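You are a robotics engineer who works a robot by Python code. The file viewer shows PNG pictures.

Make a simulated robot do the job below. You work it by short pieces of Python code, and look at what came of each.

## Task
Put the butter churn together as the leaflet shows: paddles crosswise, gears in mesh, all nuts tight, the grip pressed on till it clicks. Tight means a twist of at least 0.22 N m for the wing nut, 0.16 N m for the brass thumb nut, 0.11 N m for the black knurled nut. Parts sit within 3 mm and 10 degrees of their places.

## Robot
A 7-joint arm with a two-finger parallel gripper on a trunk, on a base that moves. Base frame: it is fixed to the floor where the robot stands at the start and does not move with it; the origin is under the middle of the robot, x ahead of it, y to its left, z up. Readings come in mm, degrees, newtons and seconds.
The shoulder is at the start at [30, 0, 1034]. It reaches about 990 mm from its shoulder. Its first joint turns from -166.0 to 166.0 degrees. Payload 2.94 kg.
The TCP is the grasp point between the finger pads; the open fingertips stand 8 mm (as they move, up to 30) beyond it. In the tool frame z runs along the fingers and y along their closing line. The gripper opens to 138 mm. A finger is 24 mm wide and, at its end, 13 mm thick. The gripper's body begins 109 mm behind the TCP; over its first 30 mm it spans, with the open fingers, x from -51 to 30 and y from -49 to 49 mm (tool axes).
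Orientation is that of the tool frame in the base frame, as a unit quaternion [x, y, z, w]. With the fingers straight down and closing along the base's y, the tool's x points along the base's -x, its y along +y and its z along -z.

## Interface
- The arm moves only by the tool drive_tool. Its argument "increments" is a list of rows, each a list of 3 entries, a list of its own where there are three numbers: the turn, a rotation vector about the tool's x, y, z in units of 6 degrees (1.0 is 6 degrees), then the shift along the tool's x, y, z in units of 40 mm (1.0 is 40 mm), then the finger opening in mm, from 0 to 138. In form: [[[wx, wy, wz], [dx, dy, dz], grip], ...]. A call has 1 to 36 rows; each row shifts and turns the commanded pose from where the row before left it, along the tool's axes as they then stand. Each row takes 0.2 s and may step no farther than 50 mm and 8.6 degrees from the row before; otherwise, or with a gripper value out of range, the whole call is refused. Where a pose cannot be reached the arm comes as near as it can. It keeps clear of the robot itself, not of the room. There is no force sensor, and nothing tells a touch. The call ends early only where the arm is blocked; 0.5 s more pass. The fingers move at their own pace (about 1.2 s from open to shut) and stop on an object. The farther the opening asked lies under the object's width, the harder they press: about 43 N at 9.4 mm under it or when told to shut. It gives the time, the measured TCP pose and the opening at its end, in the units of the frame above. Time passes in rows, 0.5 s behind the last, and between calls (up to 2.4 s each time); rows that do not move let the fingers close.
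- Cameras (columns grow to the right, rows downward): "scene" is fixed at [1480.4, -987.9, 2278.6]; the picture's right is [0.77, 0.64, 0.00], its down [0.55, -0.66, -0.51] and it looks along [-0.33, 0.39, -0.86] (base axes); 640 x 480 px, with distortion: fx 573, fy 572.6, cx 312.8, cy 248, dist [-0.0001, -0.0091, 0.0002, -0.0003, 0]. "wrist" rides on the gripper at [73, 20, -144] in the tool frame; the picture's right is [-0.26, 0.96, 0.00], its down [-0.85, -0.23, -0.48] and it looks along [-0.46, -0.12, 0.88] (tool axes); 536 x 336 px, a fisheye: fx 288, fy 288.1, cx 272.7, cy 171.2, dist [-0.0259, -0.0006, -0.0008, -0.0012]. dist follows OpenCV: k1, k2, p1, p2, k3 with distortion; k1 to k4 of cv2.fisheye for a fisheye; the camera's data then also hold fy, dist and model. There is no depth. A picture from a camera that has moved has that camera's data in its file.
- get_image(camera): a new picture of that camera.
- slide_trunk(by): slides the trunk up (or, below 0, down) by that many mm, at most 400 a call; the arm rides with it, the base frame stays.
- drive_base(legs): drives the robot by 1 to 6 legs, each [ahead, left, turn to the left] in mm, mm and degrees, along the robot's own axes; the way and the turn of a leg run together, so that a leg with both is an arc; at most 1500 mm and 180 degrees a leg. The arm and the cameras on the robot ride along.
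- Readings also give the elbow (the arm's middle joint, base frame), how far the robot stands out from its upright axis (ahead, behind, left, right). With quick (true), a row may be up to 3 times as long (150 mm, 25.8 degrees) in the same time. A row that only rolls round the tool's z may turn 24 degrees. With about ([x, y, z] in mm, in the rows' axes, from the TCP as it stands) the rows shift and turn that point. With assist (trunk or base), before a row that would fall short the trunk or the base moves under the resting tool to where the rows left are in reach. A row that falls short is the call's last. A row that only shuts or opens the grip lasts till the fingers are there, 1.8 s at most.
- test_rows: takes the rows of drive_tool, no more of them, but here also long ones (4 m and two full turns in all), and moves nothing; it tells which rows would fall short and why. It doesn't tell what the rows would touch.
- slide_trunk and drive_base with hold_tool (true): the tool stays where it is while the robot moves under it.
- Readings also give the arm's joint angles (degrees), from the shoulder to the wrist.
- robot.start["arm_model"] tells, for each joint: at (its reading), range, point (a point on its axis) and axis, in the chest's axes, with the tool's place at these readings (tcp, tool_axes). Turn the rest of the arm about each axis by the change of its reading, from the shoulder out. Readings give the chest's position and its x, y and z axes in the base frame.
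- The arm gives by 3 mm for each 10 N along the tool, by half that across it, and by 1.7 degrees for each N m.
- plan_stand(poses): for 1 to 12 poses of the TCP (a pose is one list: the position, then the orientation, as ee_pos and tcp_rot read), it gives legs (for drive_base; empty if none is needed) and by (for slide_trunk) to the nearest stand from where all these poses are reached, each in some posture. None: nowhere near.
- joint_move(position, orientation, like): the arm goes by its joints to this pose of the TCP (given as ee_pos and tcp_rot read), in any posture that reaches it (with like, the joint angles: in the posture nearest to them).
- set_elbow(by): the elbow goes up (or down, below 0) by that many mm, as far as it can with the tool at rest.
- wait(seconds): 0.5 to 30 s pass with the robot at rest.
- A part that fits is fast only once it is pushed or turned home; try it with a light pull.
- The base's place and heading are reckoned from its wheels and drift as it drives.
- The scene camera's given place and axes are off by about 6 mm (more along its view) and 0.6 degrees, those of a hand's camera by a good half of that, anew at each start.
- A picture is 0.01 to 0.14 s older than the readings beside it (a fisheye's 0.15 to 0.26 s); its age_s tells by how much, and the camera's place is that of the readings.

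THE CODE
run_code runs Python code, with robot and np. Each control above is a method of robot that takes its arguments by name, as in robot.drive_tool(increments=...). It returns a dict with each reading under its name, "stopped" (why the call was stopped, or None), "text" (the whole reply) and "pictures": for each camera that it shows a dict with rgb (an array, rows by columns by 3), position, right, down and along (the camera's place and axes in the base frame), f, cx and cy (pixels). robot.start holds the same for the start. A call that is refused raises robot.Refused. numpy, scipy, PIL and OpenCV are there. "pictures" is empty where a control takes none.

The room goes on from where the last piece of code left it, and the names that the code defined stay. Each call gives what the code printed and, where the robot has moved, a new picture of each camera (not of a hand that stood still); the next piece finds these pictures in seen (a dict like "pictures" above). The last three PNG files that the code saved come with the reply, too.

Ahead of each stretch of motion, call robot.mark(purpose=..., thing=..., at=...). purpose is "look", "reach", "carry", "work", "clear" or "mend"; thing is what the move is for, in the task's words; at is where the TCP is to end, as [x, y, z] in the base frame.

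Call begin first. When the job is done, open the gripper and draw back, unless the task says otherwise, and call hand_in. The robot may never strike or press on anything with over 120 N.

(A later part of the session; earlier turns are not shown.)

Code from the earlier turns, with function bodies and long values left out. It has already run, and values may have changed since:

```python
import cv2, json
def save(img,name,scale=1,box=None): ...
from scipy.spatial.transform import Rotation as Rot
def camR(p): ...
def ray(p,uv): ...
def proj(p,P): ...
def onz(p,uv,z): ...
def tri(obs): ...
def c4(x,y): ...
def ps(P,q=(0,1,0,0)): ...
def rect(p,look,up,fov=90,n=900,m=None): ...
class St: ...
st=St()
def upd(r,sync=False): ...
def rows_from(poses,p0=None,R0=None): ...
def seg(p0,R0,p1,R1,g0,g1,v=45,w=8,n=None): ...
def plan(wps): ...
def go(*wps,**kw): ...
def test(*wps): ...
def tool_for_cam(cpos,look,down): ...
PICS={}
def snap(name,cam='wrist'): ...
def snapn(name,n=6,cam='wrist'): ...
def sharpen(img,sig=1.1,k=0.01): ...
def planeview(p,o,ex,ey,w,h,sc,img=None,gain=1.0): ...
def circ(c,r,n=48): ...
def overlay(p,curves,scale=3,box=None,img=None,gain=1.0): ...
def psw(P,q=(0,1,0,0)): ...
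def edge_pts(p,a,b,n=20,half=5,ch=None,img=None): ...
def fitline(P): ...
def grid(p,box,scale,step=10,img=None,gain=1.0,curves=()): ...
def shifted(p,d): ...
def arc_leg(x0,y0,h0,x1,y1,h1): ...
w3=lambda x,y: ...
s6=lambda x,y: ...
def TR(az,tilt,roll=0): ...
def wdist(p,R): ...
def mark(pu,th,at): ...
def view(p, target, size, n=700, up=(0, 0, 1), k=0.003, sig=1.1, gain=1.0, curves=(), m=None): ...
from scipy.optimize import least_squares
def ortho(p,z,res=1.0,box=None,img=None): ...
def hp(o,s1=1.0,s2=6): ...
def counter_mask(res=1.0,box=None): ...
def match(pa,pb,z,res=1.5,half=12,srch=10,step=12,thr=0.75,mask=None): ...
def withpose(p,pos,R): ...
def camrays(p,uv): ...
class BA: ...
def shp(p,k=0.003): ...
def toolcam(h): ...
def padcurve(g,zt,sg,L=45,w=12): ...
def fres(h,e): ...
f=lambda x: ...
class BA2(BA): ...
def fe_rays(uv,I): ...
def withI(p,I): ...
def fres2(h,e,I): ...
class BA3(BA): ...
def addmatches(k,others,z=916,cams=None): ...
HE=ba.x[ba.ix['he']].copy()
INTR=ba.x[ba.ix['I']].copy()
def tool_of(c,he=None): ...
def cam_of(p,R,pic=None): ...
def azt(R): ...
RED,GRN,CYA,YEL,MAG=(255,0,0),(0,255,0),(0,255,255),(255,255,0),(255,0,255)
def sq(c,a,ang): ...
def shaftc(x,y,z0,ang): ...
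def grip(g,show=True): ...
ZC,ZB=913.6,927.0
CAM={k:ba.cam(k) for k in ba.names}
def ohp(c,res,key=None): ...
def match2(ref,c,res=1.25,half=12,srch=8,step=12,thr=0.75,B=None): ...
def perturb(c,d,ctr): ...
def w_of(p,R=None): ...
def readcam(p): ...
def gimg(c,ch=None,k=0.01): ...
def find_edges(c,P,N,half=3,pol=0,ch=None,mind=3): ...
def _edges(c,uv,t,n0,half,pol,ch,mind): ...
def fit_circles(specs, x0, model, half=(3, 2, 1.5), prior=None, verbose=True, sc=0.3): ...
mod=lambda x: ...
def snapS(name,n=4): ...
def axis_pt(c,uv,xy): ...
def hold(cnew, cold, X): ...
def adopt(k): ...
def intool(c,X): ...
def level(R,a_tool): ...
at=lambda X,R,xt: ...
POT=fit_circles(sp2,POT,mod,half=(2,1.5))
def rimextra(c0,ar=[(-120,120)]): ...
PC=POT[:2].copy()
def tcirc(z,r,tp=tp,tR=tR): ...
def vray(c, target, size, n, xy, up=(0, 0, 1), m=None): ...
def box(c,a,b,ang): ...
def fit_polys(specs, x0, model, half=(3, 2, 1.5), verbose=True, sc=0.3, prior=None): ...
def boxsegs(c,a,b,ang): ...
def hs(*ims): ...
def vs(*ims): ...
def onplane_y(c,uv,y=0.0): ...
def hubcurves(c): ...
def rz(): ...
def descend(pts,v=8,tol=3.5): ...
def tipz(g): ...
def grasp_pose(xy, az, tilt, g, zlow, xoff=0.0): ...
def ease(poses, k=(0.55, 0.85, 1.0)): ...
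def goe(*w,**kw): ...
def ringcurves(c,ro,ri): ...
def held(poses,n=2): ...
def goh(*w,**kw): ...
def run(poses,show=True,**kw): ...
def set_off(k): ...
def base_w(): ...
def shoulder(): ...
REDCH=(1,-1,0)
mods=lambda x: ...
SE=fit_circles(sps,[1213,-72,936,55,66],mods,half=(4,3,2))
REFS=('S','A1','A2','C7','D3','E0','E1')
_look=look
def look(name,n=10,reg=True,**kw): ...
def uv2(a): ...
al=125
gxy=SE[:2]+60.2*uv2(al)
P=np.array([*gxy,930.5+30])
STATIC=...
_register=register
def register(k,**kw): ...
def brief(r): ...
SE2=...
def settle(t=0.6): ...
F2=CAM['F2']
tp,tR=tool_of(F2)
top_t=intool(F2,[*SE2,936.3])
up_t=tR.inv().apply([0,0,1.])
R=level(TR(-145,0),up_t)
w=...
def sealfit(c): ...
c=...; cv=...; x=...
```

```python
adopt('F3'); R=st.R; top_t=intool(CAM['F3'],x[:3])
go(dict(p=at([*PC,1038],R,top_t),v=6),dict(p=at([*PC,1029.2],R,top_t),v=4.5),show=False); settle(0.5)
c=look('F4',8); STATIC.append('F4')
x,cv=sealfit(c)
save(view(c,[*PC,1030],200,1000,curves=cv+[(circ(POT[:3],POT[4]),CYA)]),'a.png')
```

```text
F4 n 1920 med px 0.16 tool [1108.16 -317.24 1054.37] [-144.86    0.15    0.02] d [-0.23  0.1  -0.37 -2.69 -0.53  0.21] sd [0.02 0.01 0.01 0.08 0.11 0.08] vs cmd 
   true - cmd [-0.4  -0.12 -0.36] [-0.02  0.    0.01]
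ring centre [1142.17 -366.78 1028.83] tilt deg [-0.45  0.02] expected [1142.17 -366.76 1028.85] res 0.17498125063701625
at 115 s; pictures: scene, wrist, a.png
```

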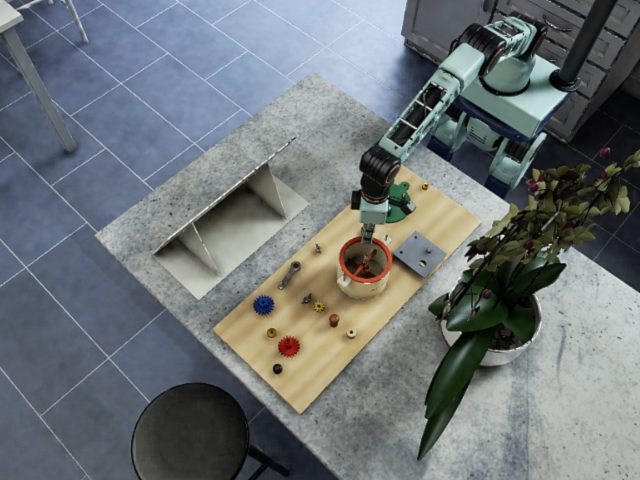

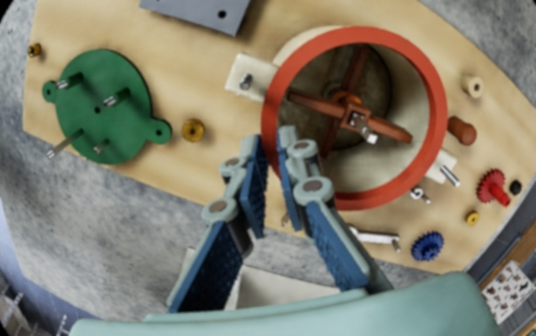

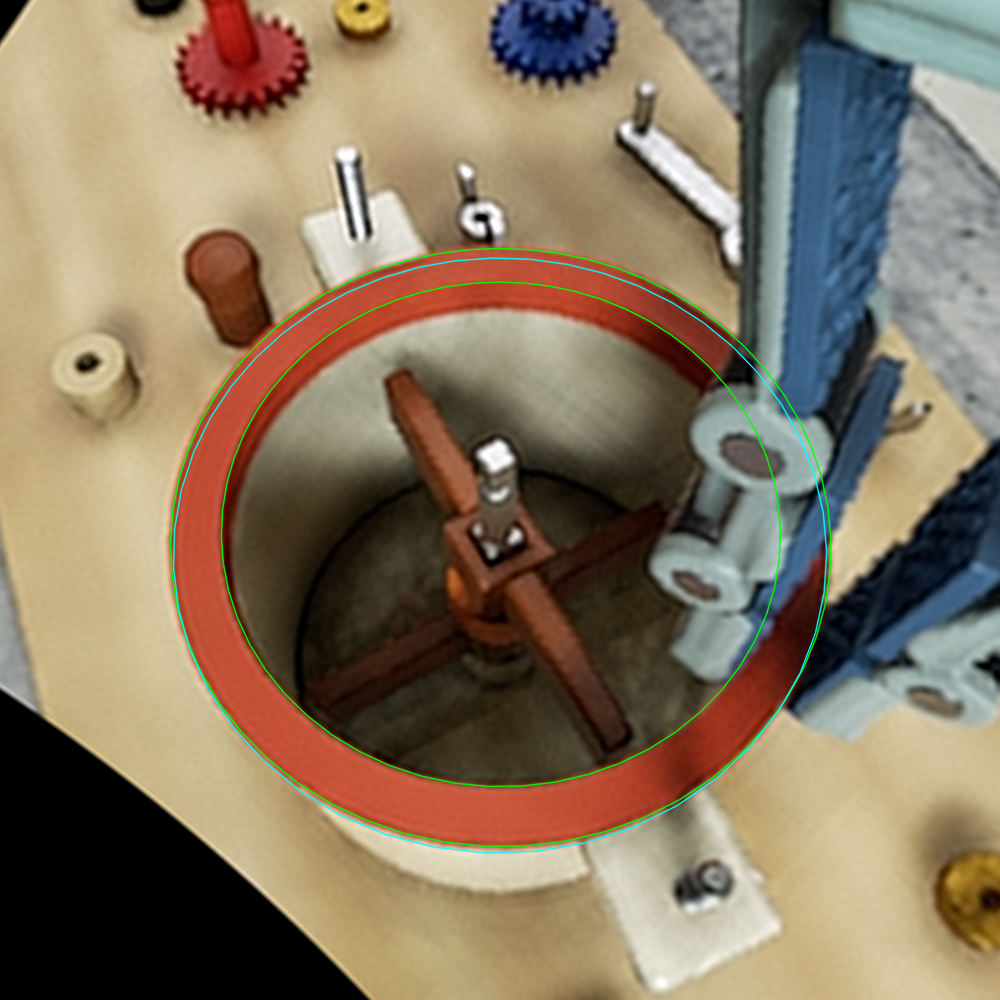

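```python
GCH=(-1,1,0)
lid0=onz(CAM['E1'],w3(839,438),933); print(lid0)
def blob(c,X,r,dark=True,ch=None):
    # centre of a dark (or bright) round spot on a level plane near X
    X=np.array(X,float); im=planeview(c,X,[1,0,0],[0,1,0],4*r,4*r,8,shp(c,0.01) if c['model']=='fisheye' else None).astype(np.float32)
    g=im.mean(2) if ch is None else im@np.array(ch,np.float32); g=-g if dark else g
    n=g.shape[0]; yy,xx=np.mgrid[:n,:n]; cx=cy=(n-1)/2
    for _ in range(5):
        rr=np.hypot(xx-cx,yy-cy)/8; bg=np.median(g[(rr>1.3*r)&(rr<1.8*r)]); pk=np.percentile(g[rr<1.2*r],90)
        w=np.clip((g-bg)/(pk-bg)-0.35,0,0.3)*(rr<1.45*r); cx,cy=(w*xx).sum()/w.sum(),(w*yy).sum()/w.sum()
    return proj(c,X+[(cx-(n-1)/2)/8,(cy-(n-1)/2)/8,0])[0]
def tri_blob(ks,X,r,**kw):
    for _ in range(2): X,e=tri([(CAM[k],blob(CAM[k],X,r,**kw)) for k in ks])
    print(X,np.round(np.linalg.norm(e,axis=1),2)); return X
LC=tri_blob(('E1','F3','F4','C3','C7','S'),lid0,4)
LE1=tri_blob(('E1','F1','F2','C3','C7','S'),onz(CAM['E1'],w3(807,326),933),3.7)
LE2=tri_blob(('E1','F3','F4','C3','C7','D1','D3','S'),onz(CAM['E1'],w3(866,536),933),3.7)
print(np.linalg.norm(LE1-LE2),np.degrees(np.arctan2(*(LE1-LE2)[[1,0]])),(LE1+LE2)/2)
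im=[planeview(CAM[k],LC,[1,0,0],[0,-1,0],200,200,4,shp(CAM[k])) for k in('F4','E1')]
save(hs(*im),'a.png')
```

```text
[1049.74 -133.43  933.  ]
[1049.14 -133.82  933.53] [0.36 0.22 0.2  0.   0.14 0.1 ]
[1052.68  -53.93  933.48] [0.2  0.22 0.32 0.14 0.   0.  ]
[1045.93 -213.26  933.51] [0.28 0.2  0.36 0.1  0.22 0.14 0.4  0.1 ]
159.4645641437081 87.57640033763572 [1049.31 -133.59  933.5 ]
at 115 s; pictures: a.png
```

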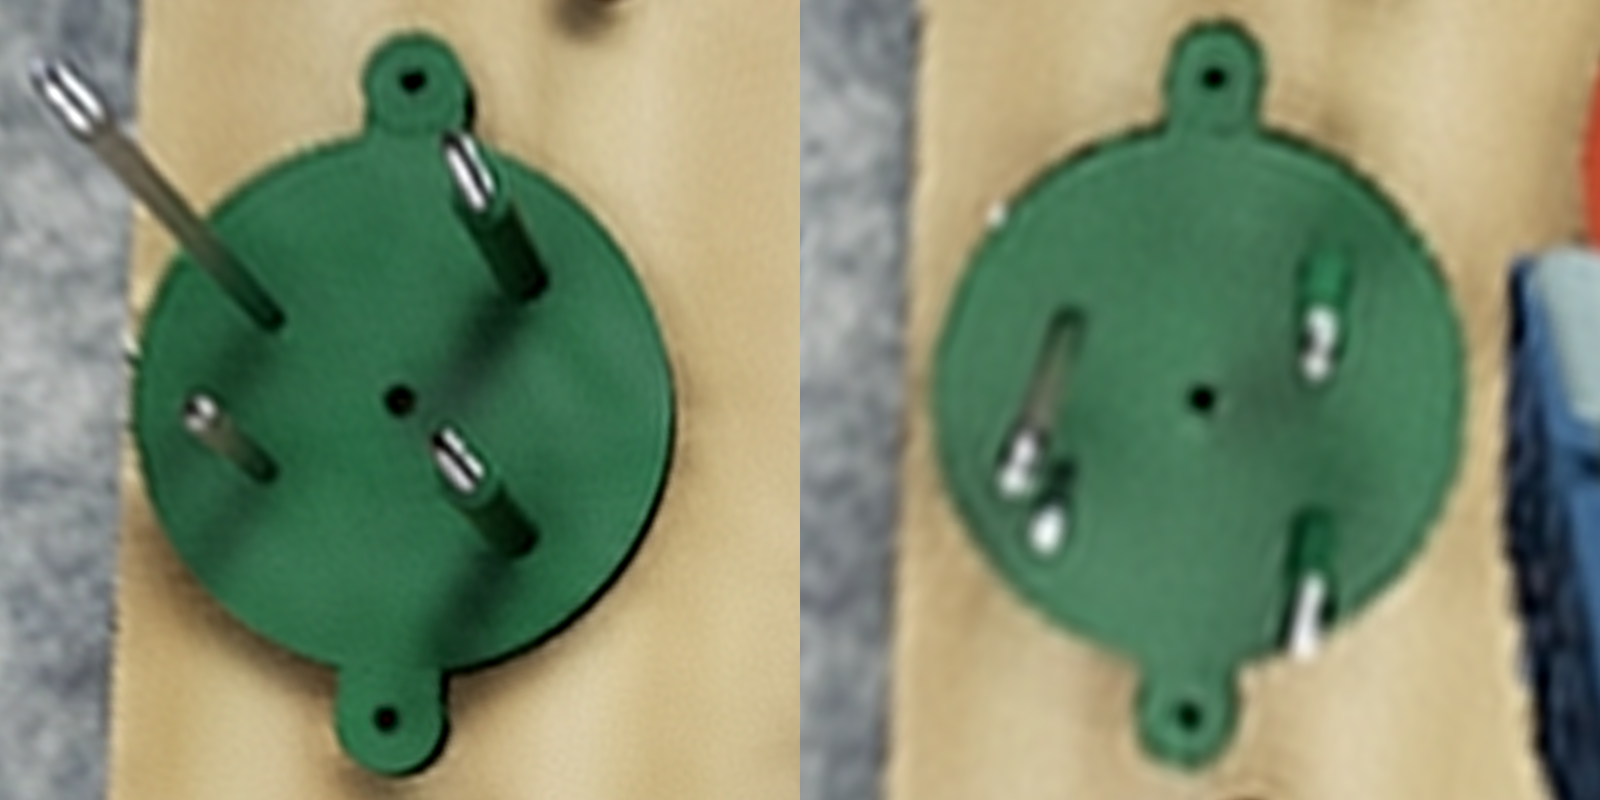

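```python
adopt('F4')
mark('clear','seal ring',st.p+[0,0,40])
P0=st.p.copy()
run([(P0-[0,0,0.5],st.R,0),(P0-[0,0,0.5],st.R,24)],False)
PB=np.array([1078.3,-168.0]); R=TR(40,0); P=np.array([*PB,967.5])
mark('reach','lid',P)
w=[dict(p=P0+[0,0,36],v=18),dict(p=[1095,-250,1095],R=TR(-55,0),g=34,w=8.5),dict(p=[*PB,1045],R=R,w=8.5),dict(p=[*PB,1012],v=17)]
if test(*w):
    go(*w); settle(); c=look('G1',8); STATIC.append('G1')
    cv=[(circ([*PB,z],6.5),RED) for z in (933.5,959.5)]+[(circ([*PB,976],3),RED),(circ(LC,4),RED),(circ(LE2,3.7),RED)]
    cs=[(circ([*PC,1028.4],SE[3]),GRN),(circ([*PC,1028.4],SE[4]),GRN)]
    save(hs(view(c,[*PB,950],90,800,curves=cv),view(snapS('S9',3),[*PC,1028],170,800,curves=cs)),'a.png')
```

```text
every row is in reach
t 121.5 pos [1081.3 -166.4 1013.4] err [3.  1.6 1.4] rot err [-0.17 -0.19  0.25] gap 34.1 J [23.7, 40.0, 33.2, 99.3, -27.6, 48.9, -110.5] stop None
G1 n 570 med px 0.20 tool [1078.53 -167.34 1013.3 ] [40.1   0.11 -0.13] d [ 0.07  0.05 -0.38 -1.93 -1.98  0.29] sd [0.03 0.05 0.01 0.15 0.15 0.11] vs cmd 
   true - cmd [0.23 0.66 1.3 ] [-0.03 -0.17  0.1 ]
at 122 s; pictures: scene, wrist, a.png
```

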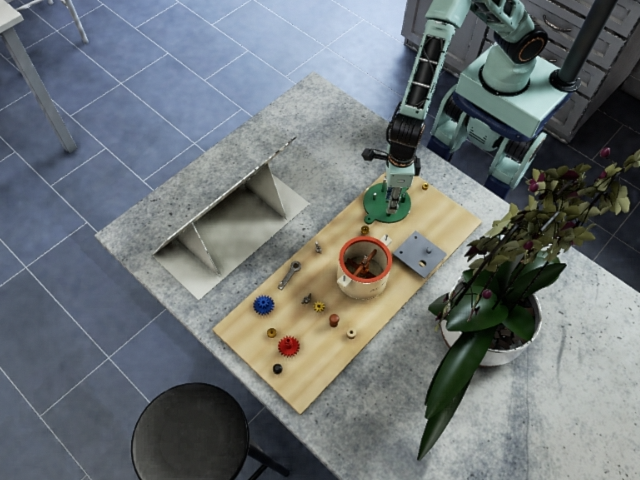

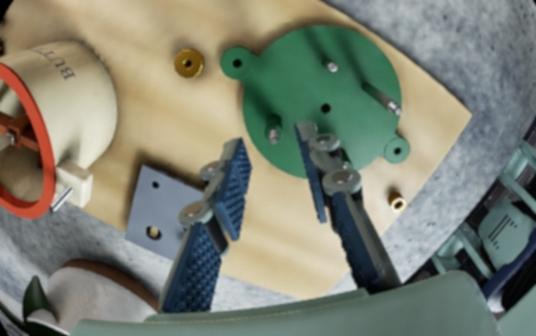

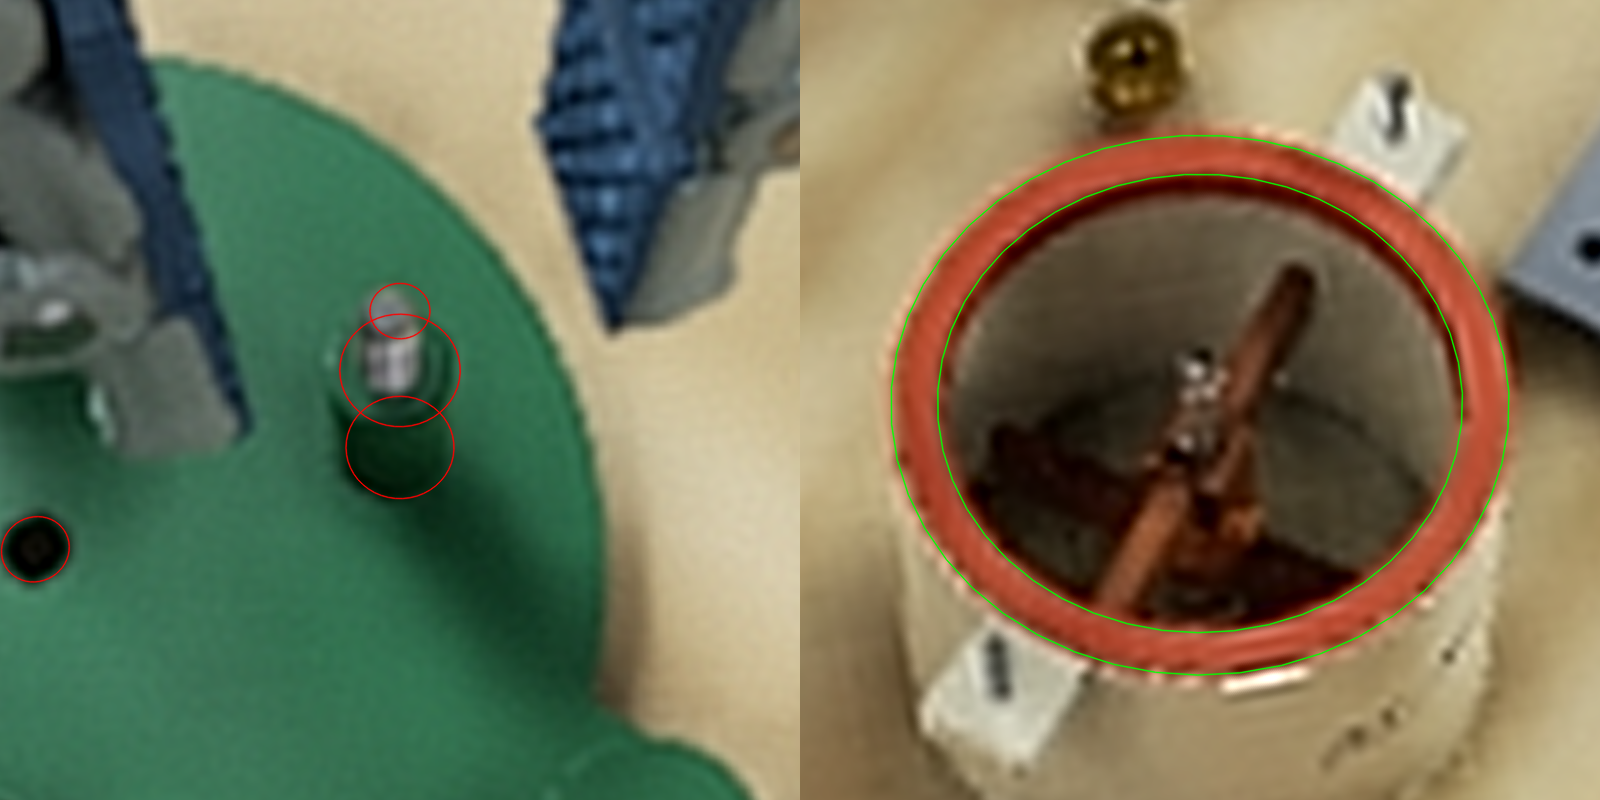

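```python
def fit_post(ks,xy,r,zs,ch=None,pol=0,half=(2.5,1.5,1.2),fixr=False,verbose=True):
    x=np.array([*xy,r],float); zs=np.array(zs,float)
    def pts(c,x,sg):
        d=x[:2]-c['position'][:2]; D=np.linalg.norm(d); d/=D; n=np.array([-d[1],d[0]])*sg; s_=x[2]/D
        N=n*np.sqrt(1-s_*s_)-d*s_; return np.c_[np.tile(x[:2]+x[2]*N,(len(zs),1)),zs],np.r_[N,0]
    for hf in half:
        obs=[]
        for k in ks:
            c=CAM[k] if isinstance(k,str) else k
            for sg in(-1,1):
                P,N=pts(c,x,sg); uv=proj(c,P); e,n,ok=_edges(c,uv,proj(c,P+[0,0,.1])-uv,proj(c,P+N*.1)-uv,hf,pol,ch,2); obs.append((c,sg,ok,e,n))
        f=lambda x:np.concatenate([((proj(c,pts(c,x,sg)[0])-e)*n).sum(1)[ok] for c,sg,ok,e,n in obs]+[[(x[2]-r)/(0.01 if fixr else 3)]])
        r_=least_squares(f,x,loss='cauchy',f_scale=0.3); x=r_.x
    if verbose: print('post',x,'n',len(r_.fun),'res %.2f'%np.median(np.abs(r_.fun)))
    return x
ks=('G1','F3','F4','C3','C7','D1','D3','E1')
pB=fit_post(ks,(1077.7,-167.2),6.3,np.arange(939,955,2.),pol=1)
pA=fit_post(ks[1:]+('F1',),(1080.5,-103.5),6.3,np.arange(939,955,2.),pol=1)
pT=fit_post(ks,(1016.8,-113.2),4,np.arange(950,985,3.),ch=(1,-1,0),pol=-1)
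pS=fit_post(ks,(1015.0,-151.3),4,np.arange(945,955,1.5),ch=(1,-1,0),pol=-1)
LZ=Rot.from_euler('z',87.58,degrees=True); LC=np.array([1049.25,-133.65,933.5])
for n_,p_ in zip('BATS',(pB,pA,pT,pS)): print(n_,LZ.inv().apply([p_[0]-LC[0],p_[1]-LC[1],0])[:2])
cv=[(circ([*p_[:2],z],6.3),RED) for p_ in(pA,pB) for z in (933.5,959.5)]+[(circ([*p_[:2],976],3),RED) for p_ in(pA,pB)]+[(circ([*pT[:2],z],r_),RED) for z,r_ in((933.5,4),(992,4),(1005,3))]+[(circ([*pS[:2],z],4),RED) for z in(933.5,958)]
save(hs(*[view(CAM[k],[1050,-135,965],130,800,curves=cv) for k in('F4','D1')]),'a.png')
save(hs(*[view(CAM[k],[1050,-135,965],130,800,curves=cv) for k in('C3','G1')]),'b.png')
```

```text
post [1077.28 -167.37    6.  ] n 121 res 0.13
post [1080.   -103.81    6.02] n 118 res 0.12
post [1016.99 -113.73    3.76] n 107 res 0.20
post [1015.17 -151.61    3.87] n 113 res 0.21
B [-32.51 -29.43]
A [ 31.11 -29.47]
T [18.54 33.07]
S [-19.38  33.29]
at 122 s; pictures: a.png, b.png
```

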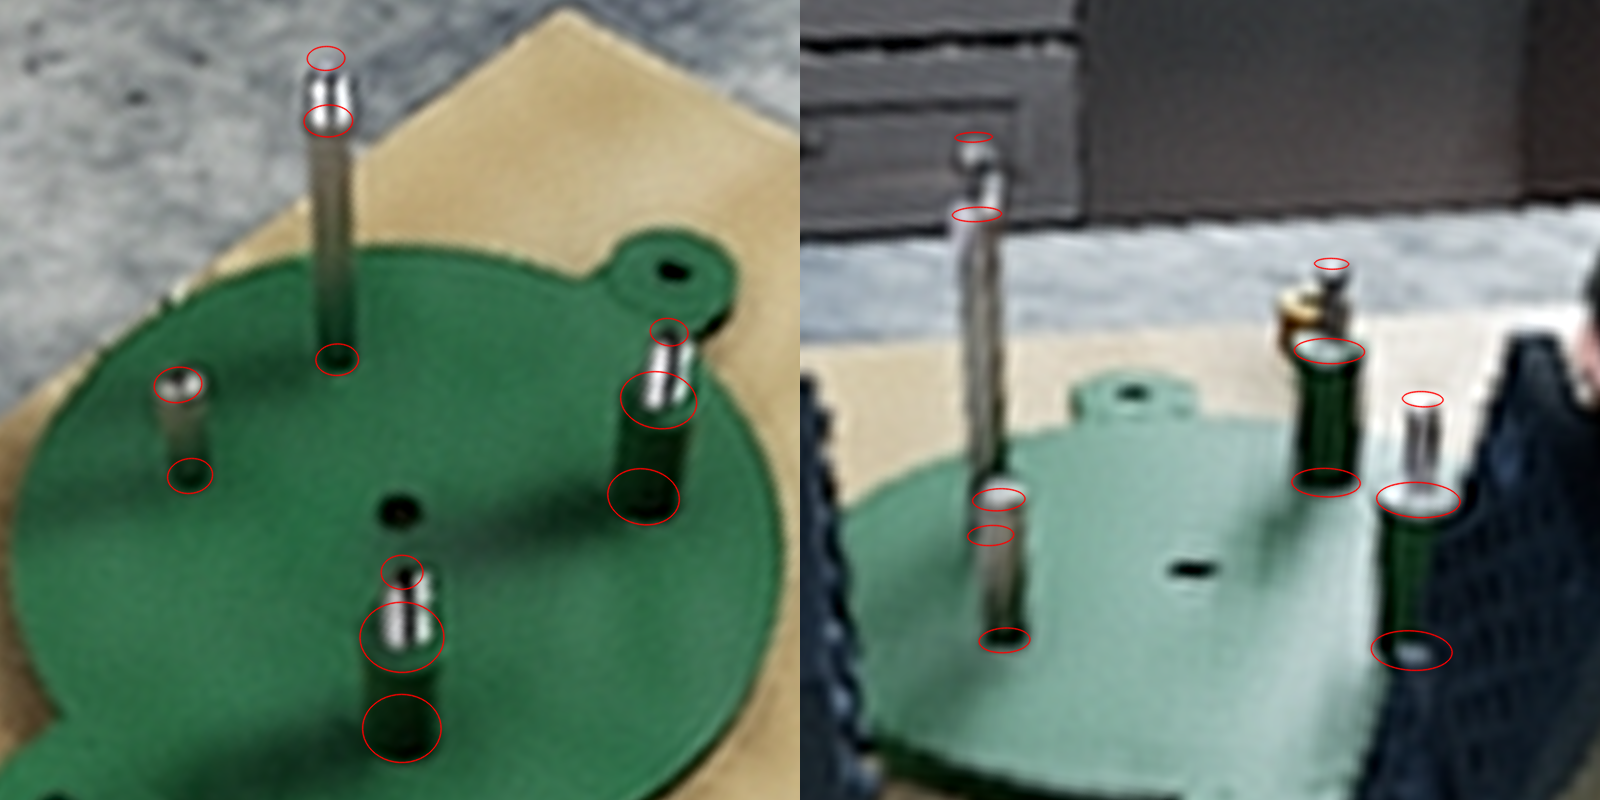

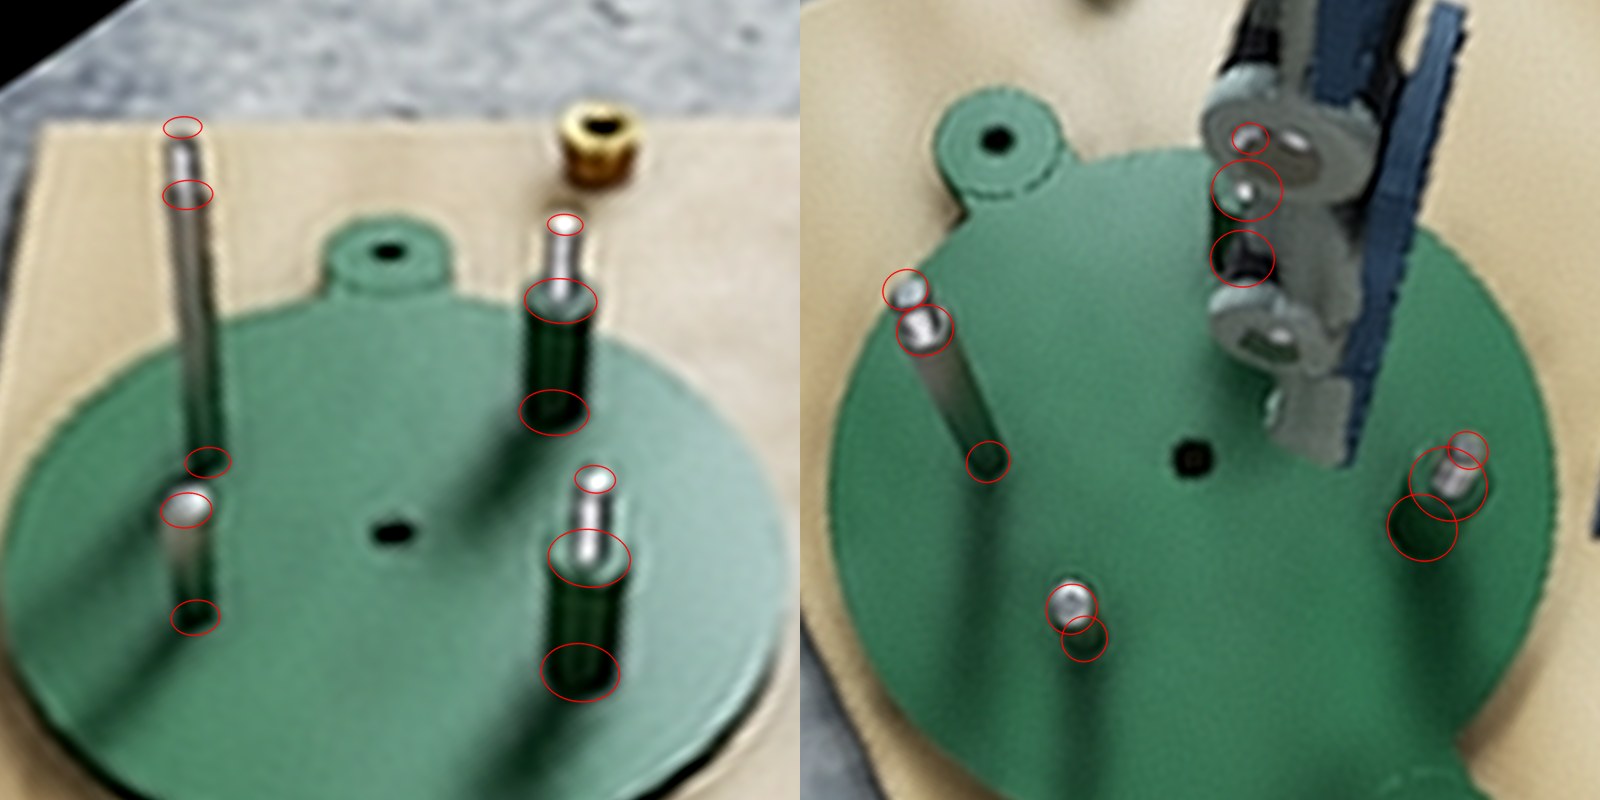

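```python
adopt('G1')
P=np.array([1077.3,-167.4,967.5]); R=TR(40,0)
run(plan([dict(p=P+[0,0,10],R=R,g=24,v=18),dict(p=P,v=10)]),False); run([(st.p,st.R,0)]); settle(0.5)
c=look('G2',8); STATIC.append('G2')
def hole_on(c,X,r): return onz(c,blob(c,X,r),X[2])
print(hole_on(c,LC,4),hole_on(c,LE1,3.7),hole_on(c,LE2,3.7)); print(LC,LE1,LE2)
```

```text
t 123.8 pos [1081.9 -165.5  967.8] err [4.6 1.9 0.3] rot err [-0.07 -0.15  0.25] gap 14.3 J [21.6, 44.5, 30.5, 99.8, -30.5, 44.2, -108.3] stop None
G2 n 273 med px 0.22 tool [1079.6  -167.17  967.05] [40.09  0.07  0.01] d [ 0.13  0.11 -0.3  -2.56 -2.02 -0.4 ] sd [0.04 0.06 0.03 0.18 0.19 0.17] vs cmd 
   true - cmd [ 2.3   0.23 -0.45] [ 0.06 -0.05  0.09]
[1050.24 -134.9   933.5 ] [1053.53  -54.85  933.48] [1046.77 -214.36  933.51]
[1049.25 -133.65  933.5 ] [1052.68  -53.93  933.48] [1045.93 -213.26  933.51]
at 124 s; pictures: scene, wrist
```

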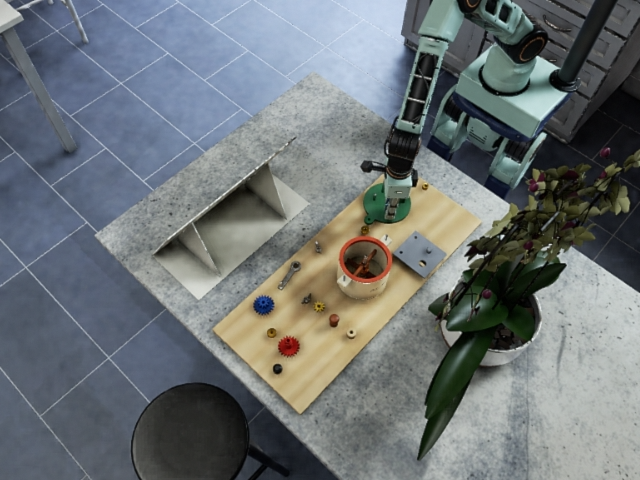

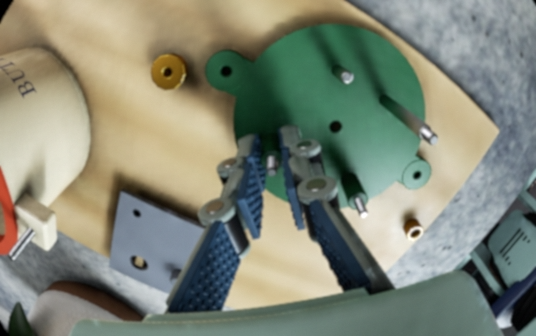

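```python
G2=CAM['G2']; tp,tR=tool_of(G2)
H_w=np.array([hole_on(G2,X_,r_) for X_,r_ in((LC,4),(LE1,3.7),(LE2,3.7))]); H_t=np.array([intool(G2,X_) for X_ in H_w]); up_t=tR.inv().apply([0,0,1.]); print(H_t)
PAZ=87.5; STUD=[PC+79.9*uv2(PAZ+180),PC+79.9*uv2(PAZ)]; print(STUD)
def lid_pose(H_t,up_t,ztop):
    R=level(TR(-140,0),up_t); d=R.apply(H_t[2]-H_t[1]); R=Rot.from_euler('z',PAZ-np.degrees(np.arctan2(d[1],d[0])),degrees=True)*R
    return at([*PC,ztop],R,H_t.mean(0)),R
adopt('G2'); P,R=lid_pose(H_t,up_t,1061.5); print(P,azt(R),wdist(P+[0,0,12],R))
mark('carry','lid',P-[0,0,26])
w=[dict(p=st.p+[0,0,24],v=12),dict(p=st.p+[0,0,128],R=TR(25,0),v=35),dict(p=[1095,-255,1110],R=TR(-60,0),w=8.5),dict(p=P+[0,0,12],R=R,w=8.5),dict(p=P,v=6)]
def lidcheck(c):
    tp,tR=tool_of(c); Hw=tp+tR.apply(H_t)
    for X_,r_ in zip(Hw,(4,3.7,3.7)): print(X_,'px pred',proj(c,X_)[0])
    return Hw
if test(*w):
    go(*w); settle(); c=look('G3',8); STATIC.append('G3'); Hw=lidcheck(c)
    cv=[(circ(X_,3.8),RED) for X_ in Hw]+[(circ([*S_,z],3),CYA) for S_ in STUD for z in(1049,1025)]+[(circ([*PC,1045.6],3),CYA)]
    save(hs(*[view(c,X_,50,530,curves=cv,gain=1.5) for X_ in Hw]),'a.png')
    save(view(snapS('S9',3),[*PC,1050],230,800,curves=cv),'b.png')
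```

```text
[[  1.71  43.59  33.55]
 [-52.35 102.71  33.65]
 [ 55.54 -14.97  33.46]]
[array([1139.08, -446.45]), array([1146.05, -286.81])]
[1113.2  -334.12 1095.05] [-139.99    0.07    0.01] 694.4695339640593
every row is in reach
t 130.2 pos [1114.3 -332.7 1092.9] err [ 1.1  1.5 -2.1] rot err [ 0.14 -0.26  0.23] gap 14.3 J [-5.0, 59.0, -3.0, 40.4, 2.8, 80.7, 50.7] stop None
G3 n 2310 med px 0.16 tool [1111.59 -334.35 1093.85] [-139.91   -0.14    0.07] d [-0.13  0.09 -0.27 -2.86 -1.02 -0.16] sd [0.01 0.01 0.01 0.07 0.1  0.05] vs cmd 
   true - cmd [-1.61 -0.23 -1.19] [ 0.09 -0.2   0.08]
[1141.06 -366.57 1060.36] px pred [334.92 126.48]
[1137.78 -446.62 1060.21] px pred [416.71 174.74]
[1144.53 -287.11 1060.51] px pred [225.81  71.  ]
at 131 s; pictures: scene, wrist, a.png, b.png
```

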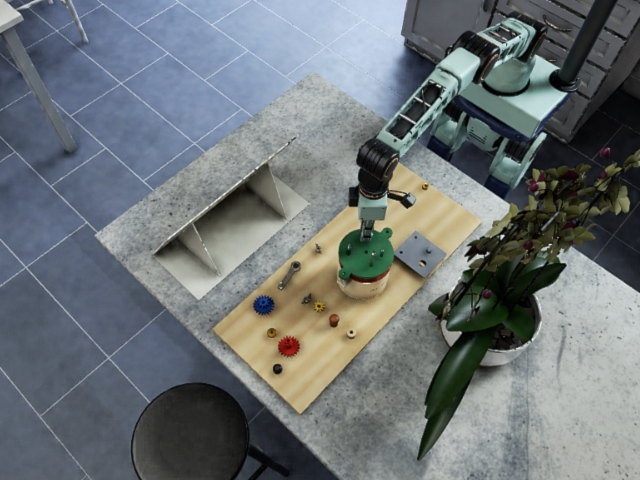

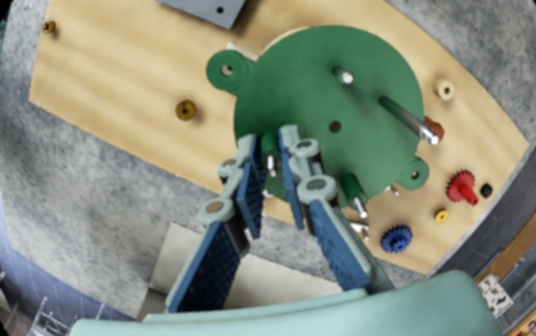

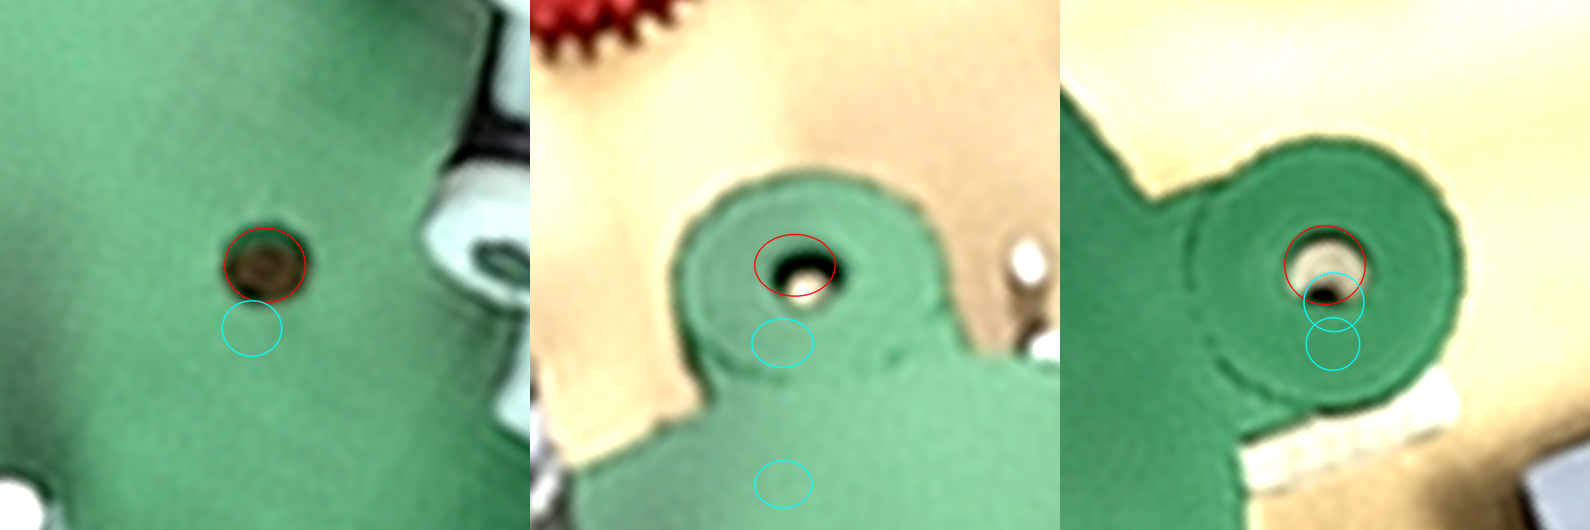

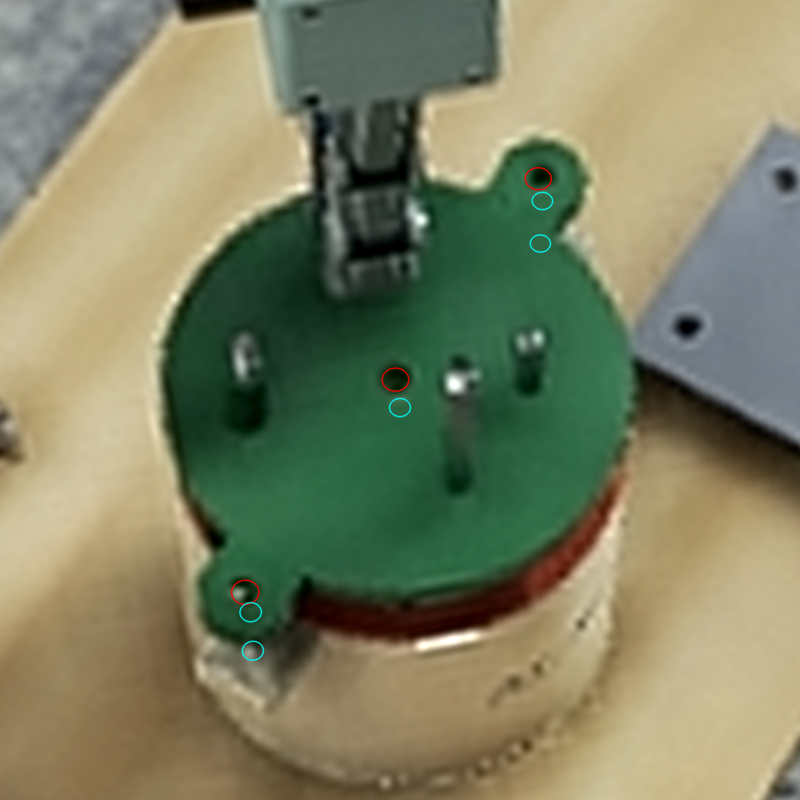

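```python
print('shaft top',onz(CAM['F4'],vray(CAM['F4'],[*PC,1030],200,1000,(494,457)),1045.6),onz(CAM['F3'],vray(CAM['F3'],[*PC,1030],200,1000,(494,457)),1045.6))
print('stud tops',[onz(CAM['F4'],vray(CAM['F4'],[*PC,1030],200,1000,q),1049) for q in((348,156),(713,880))])
tc=withI(toolcam(HE),INTR)
def tcam(c): 
    q=dict(c); q.update({k:tc[k] for k in('position','right','down','along')}); return q
def track(c0,c1,P,N,T,ch,pol,x0=None,prior=None,pivot=(0,0,25),half=(3,1.5),extra=None):
    # edge points P (tool frame) with outward normals N and tangents T: rigid motion of a held part between two pictures
    a,b=tcam(c0),tcam(c1); uv=proj(a,P); e0,n0,ok0=_edges(a,uv,proj(a,P+T*.1)-uv,proj(a,P+N*.1)-uv,2,pol,ch,5); off=e0-uv
    mv=lambda x,Q:Rot.from_rotvec(np.radians(x[:3])).apply(Q-pivot)+pivot+x[3:]
    x=np.zeros(6)
    for hf in half:
        uv=proj(b,mv(x,P))+off; e,n,ok=_edges(b,uv,proj(b,mv(x,P+T*.1))+off-uv,proj(b,mv(x,P+N*.1))+off-uv,hf,pol,ch,5); ok&=ok0
        f=lambda x:np.r_[((proj(b,mv(x,P))+off-e)*n).sum(1)[ok],x/np.array(prior)*0.3,extra(x,mv) if extra else []]
        r=least_squares(f,x,loss='cauchy',f_scale=0.25); x=r.x
    print('moved in hand',x,'n',ok.sum(),'res %.2f'%np.median(np.abs(r.fun)),'sd',0.25*np.sqrt(np.diag(np.linalg.inv(r.jac.T@r.jac))))
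    return lambda Q:mv(x,np.array(Q,float))
def ringpts(c,r,a0=0,a1=360,step=5):
    a=np.radians(np.arange(a0,a1,step)); N=np.c_[np.cos(a),np.sin(a),0*a]; return np.array(c)+r*N,N,np.c_[-np.sin(a),np.cos(a),0*a]
parts=[ringpts(H_t[0],66.5,step=2),ringpts(H_t[1],12.5),ringpts(H_t[2],12.5)]
P_,N_,T_=[np.vstack([q[i] for q in parts]) for i in range(3)]
def patch_shift(c0,c1,uv,h=4,s=3):
    a=cv2.resize(cv2.getRectSubPix(c0['f32'].mean(2),(2*h+1,2*h+1),tuple(map(float,uv))),None,fx=8,fy=8,interpolation=cv2.INTER_CUBIC)
    b=cv2.resize(cv2.getRectSubPix(c1['f32'].mean(2),(2*(h+s)+1,2*(h+s)+1),tuple(map(float,uv))),None,fx=8,fy=8,interpolation=cv2.INTER_CUBIC)
    cc=cv2.matchTemplate(b,a,cv2.TM_CCOEFF_NORMED); j,i=np.unravel_index(cc.argmax(),cc.shape); return np.array([i,j])/8-s,cc.max()
G3=CAM['G3']
for nm,X_ in (('T',[*pT[:2]+[.9,-1.1],1001]),('S',[*pS[:2]+[.9,-1.1],959]),('A',[*pA[:2]+[.9,-1.1],972])):
    print(nm,patch_shift(G2,G3,proj(G2,X_)[0],6))
mvf=track(G2,G3,P_,N_,T_,(-1,1,0,30),-1,prior=[3,3,3,0.3,0.15,0.3],pivot=np.array([0,0,15.]))
H_t2=mvf(H_t); print(H_t2-H_t)
tp,tR=tool_of(G3); Hw=tp+tR.apply(H_t2); print(Hw,STUD)
```

```text
shaft top [1143.01 -368.03 1045.6 ] [1142.83 -368.43 1045.6 ]
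stud tops [array([1139.1 , -447.24, 1049.  ]), array([1146.54, -287.87, 1049.  ])]
T (array([ 0.  , -0.38]), np.float32(0.64567316))
S (array([-0.75, -0.5 ]), np.float32(0.89596164))
A (array([-0.75, -0.38]), np.float32(0.70378965))
moved in hand [ 1.1   0.02  0.84 -0.25  0.41  0.56] n 171 res 0.20 sd [0.13 0.12 0.04 0.1  0.1  0.19]
[[-0.88  0.07  1.39]
 [-1.75 -0.75  2.53]
 [-0.02  0.88  0.25]]
[[1140.43 -367.19 1058.97]
 [1135.97 -447.17 1057.67]
 [1145.08 -287.8  1060.25]] [array([1139.08, -446.45]), array([1146.05, -286.81])]
at 131 s; pictures: none, as the robot has not moved
```

```python
up_t2=(mvf(H_t[0]+10*up_t)-mvf(H_t[0]))/10
PCL=np.array([1142.75,-367.3]); PAZ=87.38
def lid_pose(H_t,up_t,ztop):
    R=level(st.R,up_t); d=R.apply(H_t[2]-H_t[1]); R=Rot.from_euler('z',PAZ-np.degrees(np.arctan2(d[1],d[0])),degrees=True)*R
    return at([*PCL,ztop],R,H_t.mean(0)),R
adopt('G3'); P,R=lid_pose(H_t2,up_t2,1057.0); print(P-st.p,azt(R))
go(dict(p=P,R=R,n=2),show=False); settle(0.5); c=look('G4',8); STATIC.append('G4')
mvf=track(G2,c,P_,N_,T_,(-1,1,0,30),-1,prior=[3,3,3,0.3,0.15,0.3],pivot=np.array([0,0,15.]))
H_t2=mvf(H_t); tp,tR=tool_of(c); Hw=tp+tR.apply(H_t2); print(Hw,PCL-79.8*uv2(PAZ),PCL+79.8*uv2(PAZ))
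cv=[(circ(X_,3.8),RED) for X_ in Hw]+[(circ([*S_,1049],2.2),CYA) for S_ in (PCL-79.8*uv2(PAZ),PCL+79.8*uv2(PAZ))]+[(circ([*PCL,1045.6],3),CYA)]
save(hs(*[view(c,X_,30,530,curves=cv,gain=1.5) for X_ in Hw]),'a.png')
```

```text
[ 1.59  0.32 -2.76] [-139.26    0.1     1.11]
G4 n 2267 med px 0.16 tool [1112.6  -333.97 1091.47] [-139.41    0.34    0.95] d [-0.18  0.01 -0.29 -3.28 -1.71  0.37] sd [0.02 0.01 0.01 0.07 0.1  0.04] vs cmd 
   true - cmd [-0.57  0.06  0.38] [-0.04  0.29 -0.15]
moved in hand [ 1.24  0.    0.83 -0.25  0.52  0.41] n 170 res 0.19 sd [0.14 0.12 0.05 0.08 0.1  0.19]
[[1141.9  -367.19 1057.3 ]
 [1138.14 -447.22 1057.22]
 [1145.83 -287.76 1057.37]] [1139.1  -447.02] [1146.4  -287.58]
at 132 s; pictures: scene, wrist, a.png
```

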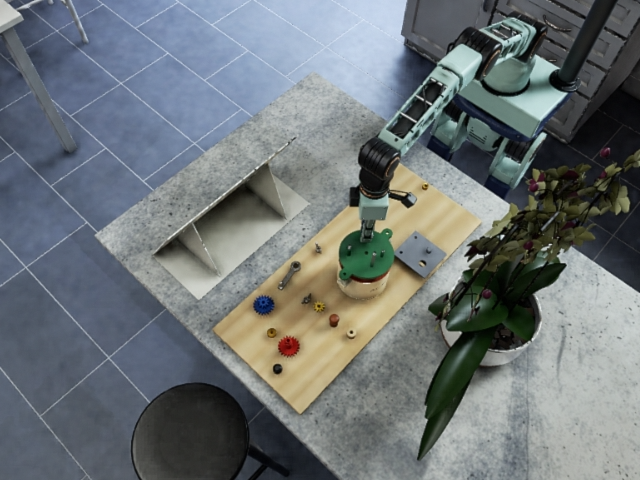

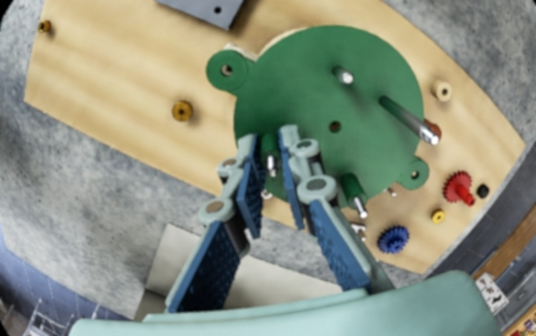

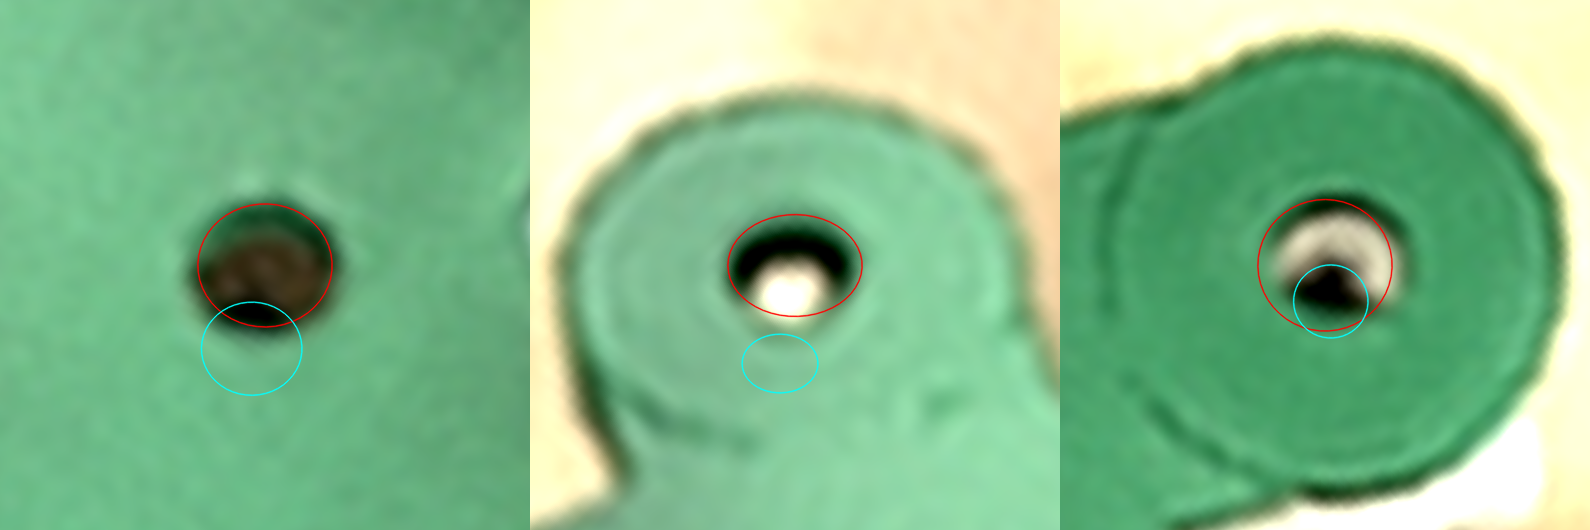

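```python
adopt('G4'); P=st.p+[0.7,-0.3,0]
go(dict(p=P-[0,0,1],n=1),dict(p=P-[0,0,14],v=3.5),show=False); settle(0.5); c=look('G5',8)
mvf=track(G2,c,P_,N_,T_,(-1,1,0,30),-1,prior=[3,3,3,0.3,0.15,0.3],pivot=np.array([0,0,15.]),half=(5,3,1.5))
H_t2=mvf(H_t); tp,tR=tool_of(c); Hw=tp+tR.apply(H_t2); print(Hw)
save(hs(*[view(c,X_,40,530,gain=1.5) for X_ in Hw]),'a.png')
```

```text
G5 n 2047 med px 0.16 tool [1113.57 -334.76 1077.17] [-139.42    0.33    0.96] d [-0.05  0.04 -0.32 -2.18 -0.52  0.83] sd [0.02 0.01 0.01 0.07 0.1  0.05] vs cmd 
   true - cmd [ 0.27 -0.49 -0.31] [-0.   -0.01 -0.01]
moved in hand [ 1.36  0.05  0.88 -0.23  0.53  0.24] n 172 res 0.21 sd [0.15 0.12 0.04 0.09 0.11 0.21]
[[1142.85 -367.97 1043.09]
 [1139.01 -447.99 1042.85]
 [1146.87 -288.53 1043.32]]
at 134 s; pictures: scene, wrist, a.png
```

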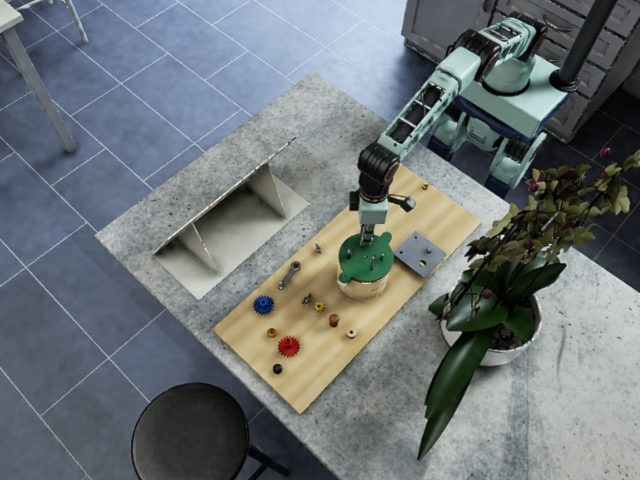

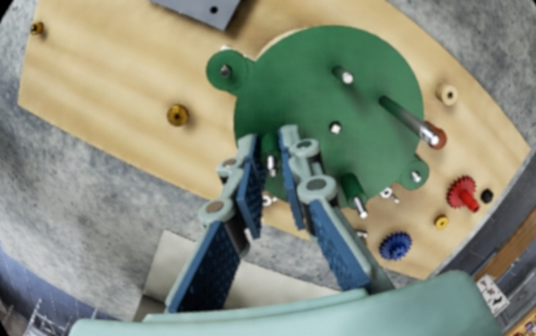

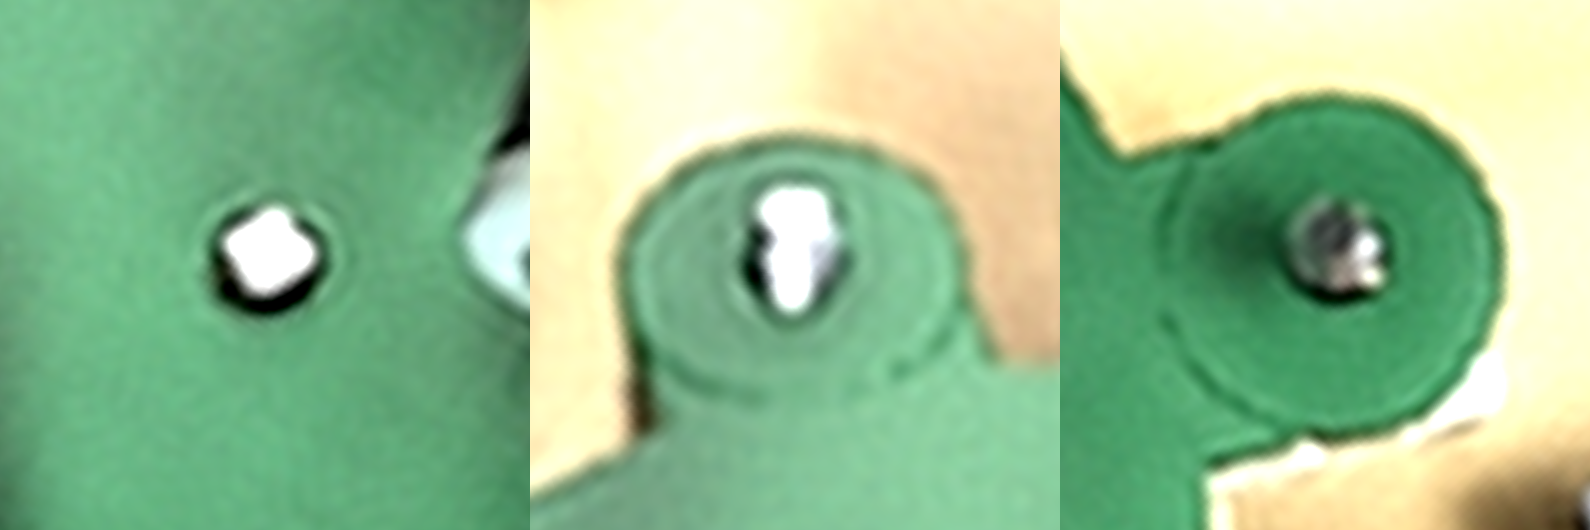

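```python
adopt('G5'); mark('work','lid',st.p-[0,0,10])
go(dict(p=st.p+[-0.2,0.4,-10.5],v=3.5),show=False); settle(0.5); c=look('G6',8); STATIC+=['G5','G6']
mvf=track(G2,c,P_,N_,T_,(-1,1,0,30),-1,prior=[3,3,3,0.3,0.15,0.3],pivot=np.array([0,0,15.]),half=(5,3,1.5))
H_t2=mvf(H_t); tp,tR=tool_of(c); Hw=tp+tR.apply(H_t2); print(Hw)
def wingc(xy,z0,ang,hh=10,rh=7.5):
    Z=Rot.from_euler('z',ang,degrees=True); o=np.array([*xy,z0]); out=[(circ(o,rh),CYA),(circ(o+[0,0,hh],rh),GRN),(circ(o+[0,0,hh],3),GRN)]
    for sg in(1,-1): out.append((box(o+Z.apply([sg*14.5,0,20]),5.5,4,ang),RED))
    return out
W1=np.array([1002.8,-380.5]); cv=wingc(W1,ZB,-15)
save(vs(hs(*[view(CAM[k],[*W1,937],50,400,curves=cv) for k in('D2','D4','D3','A1')]),hs(*[view(CAM[k],[*W1,937],50,400,curves=cv) for k in('G6','A7','E1','S')])),'a.png')
```

```text
G6 n 1901 med px 0.16 tool [1112.11 -335.13 1069.76] [-139.31    0.27    1.18] d [-0.21  0.   -0.34 -1.99 -1.09  0.43] sd [0.02 0.01 0.01 0.07 0.11 0.05] vs cmd 
   true - cmd [-1.26 -0.77  3.1 ] [-0.13 -0.19  0.11]
moved in hand [ 1.46  0.1   0.86 -0.26  0.64  0.15] n 168 res 0.20 sd [0.14 0.13 0.05 0.1  0.1  0.18]
[[1141.62 -368.41 1035.87]
 [1137.97 -448.44 1035.65]
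 [1145.44 -288.97 1036.08]]
at 135 s; pictures: scene, wrist, a.png
```

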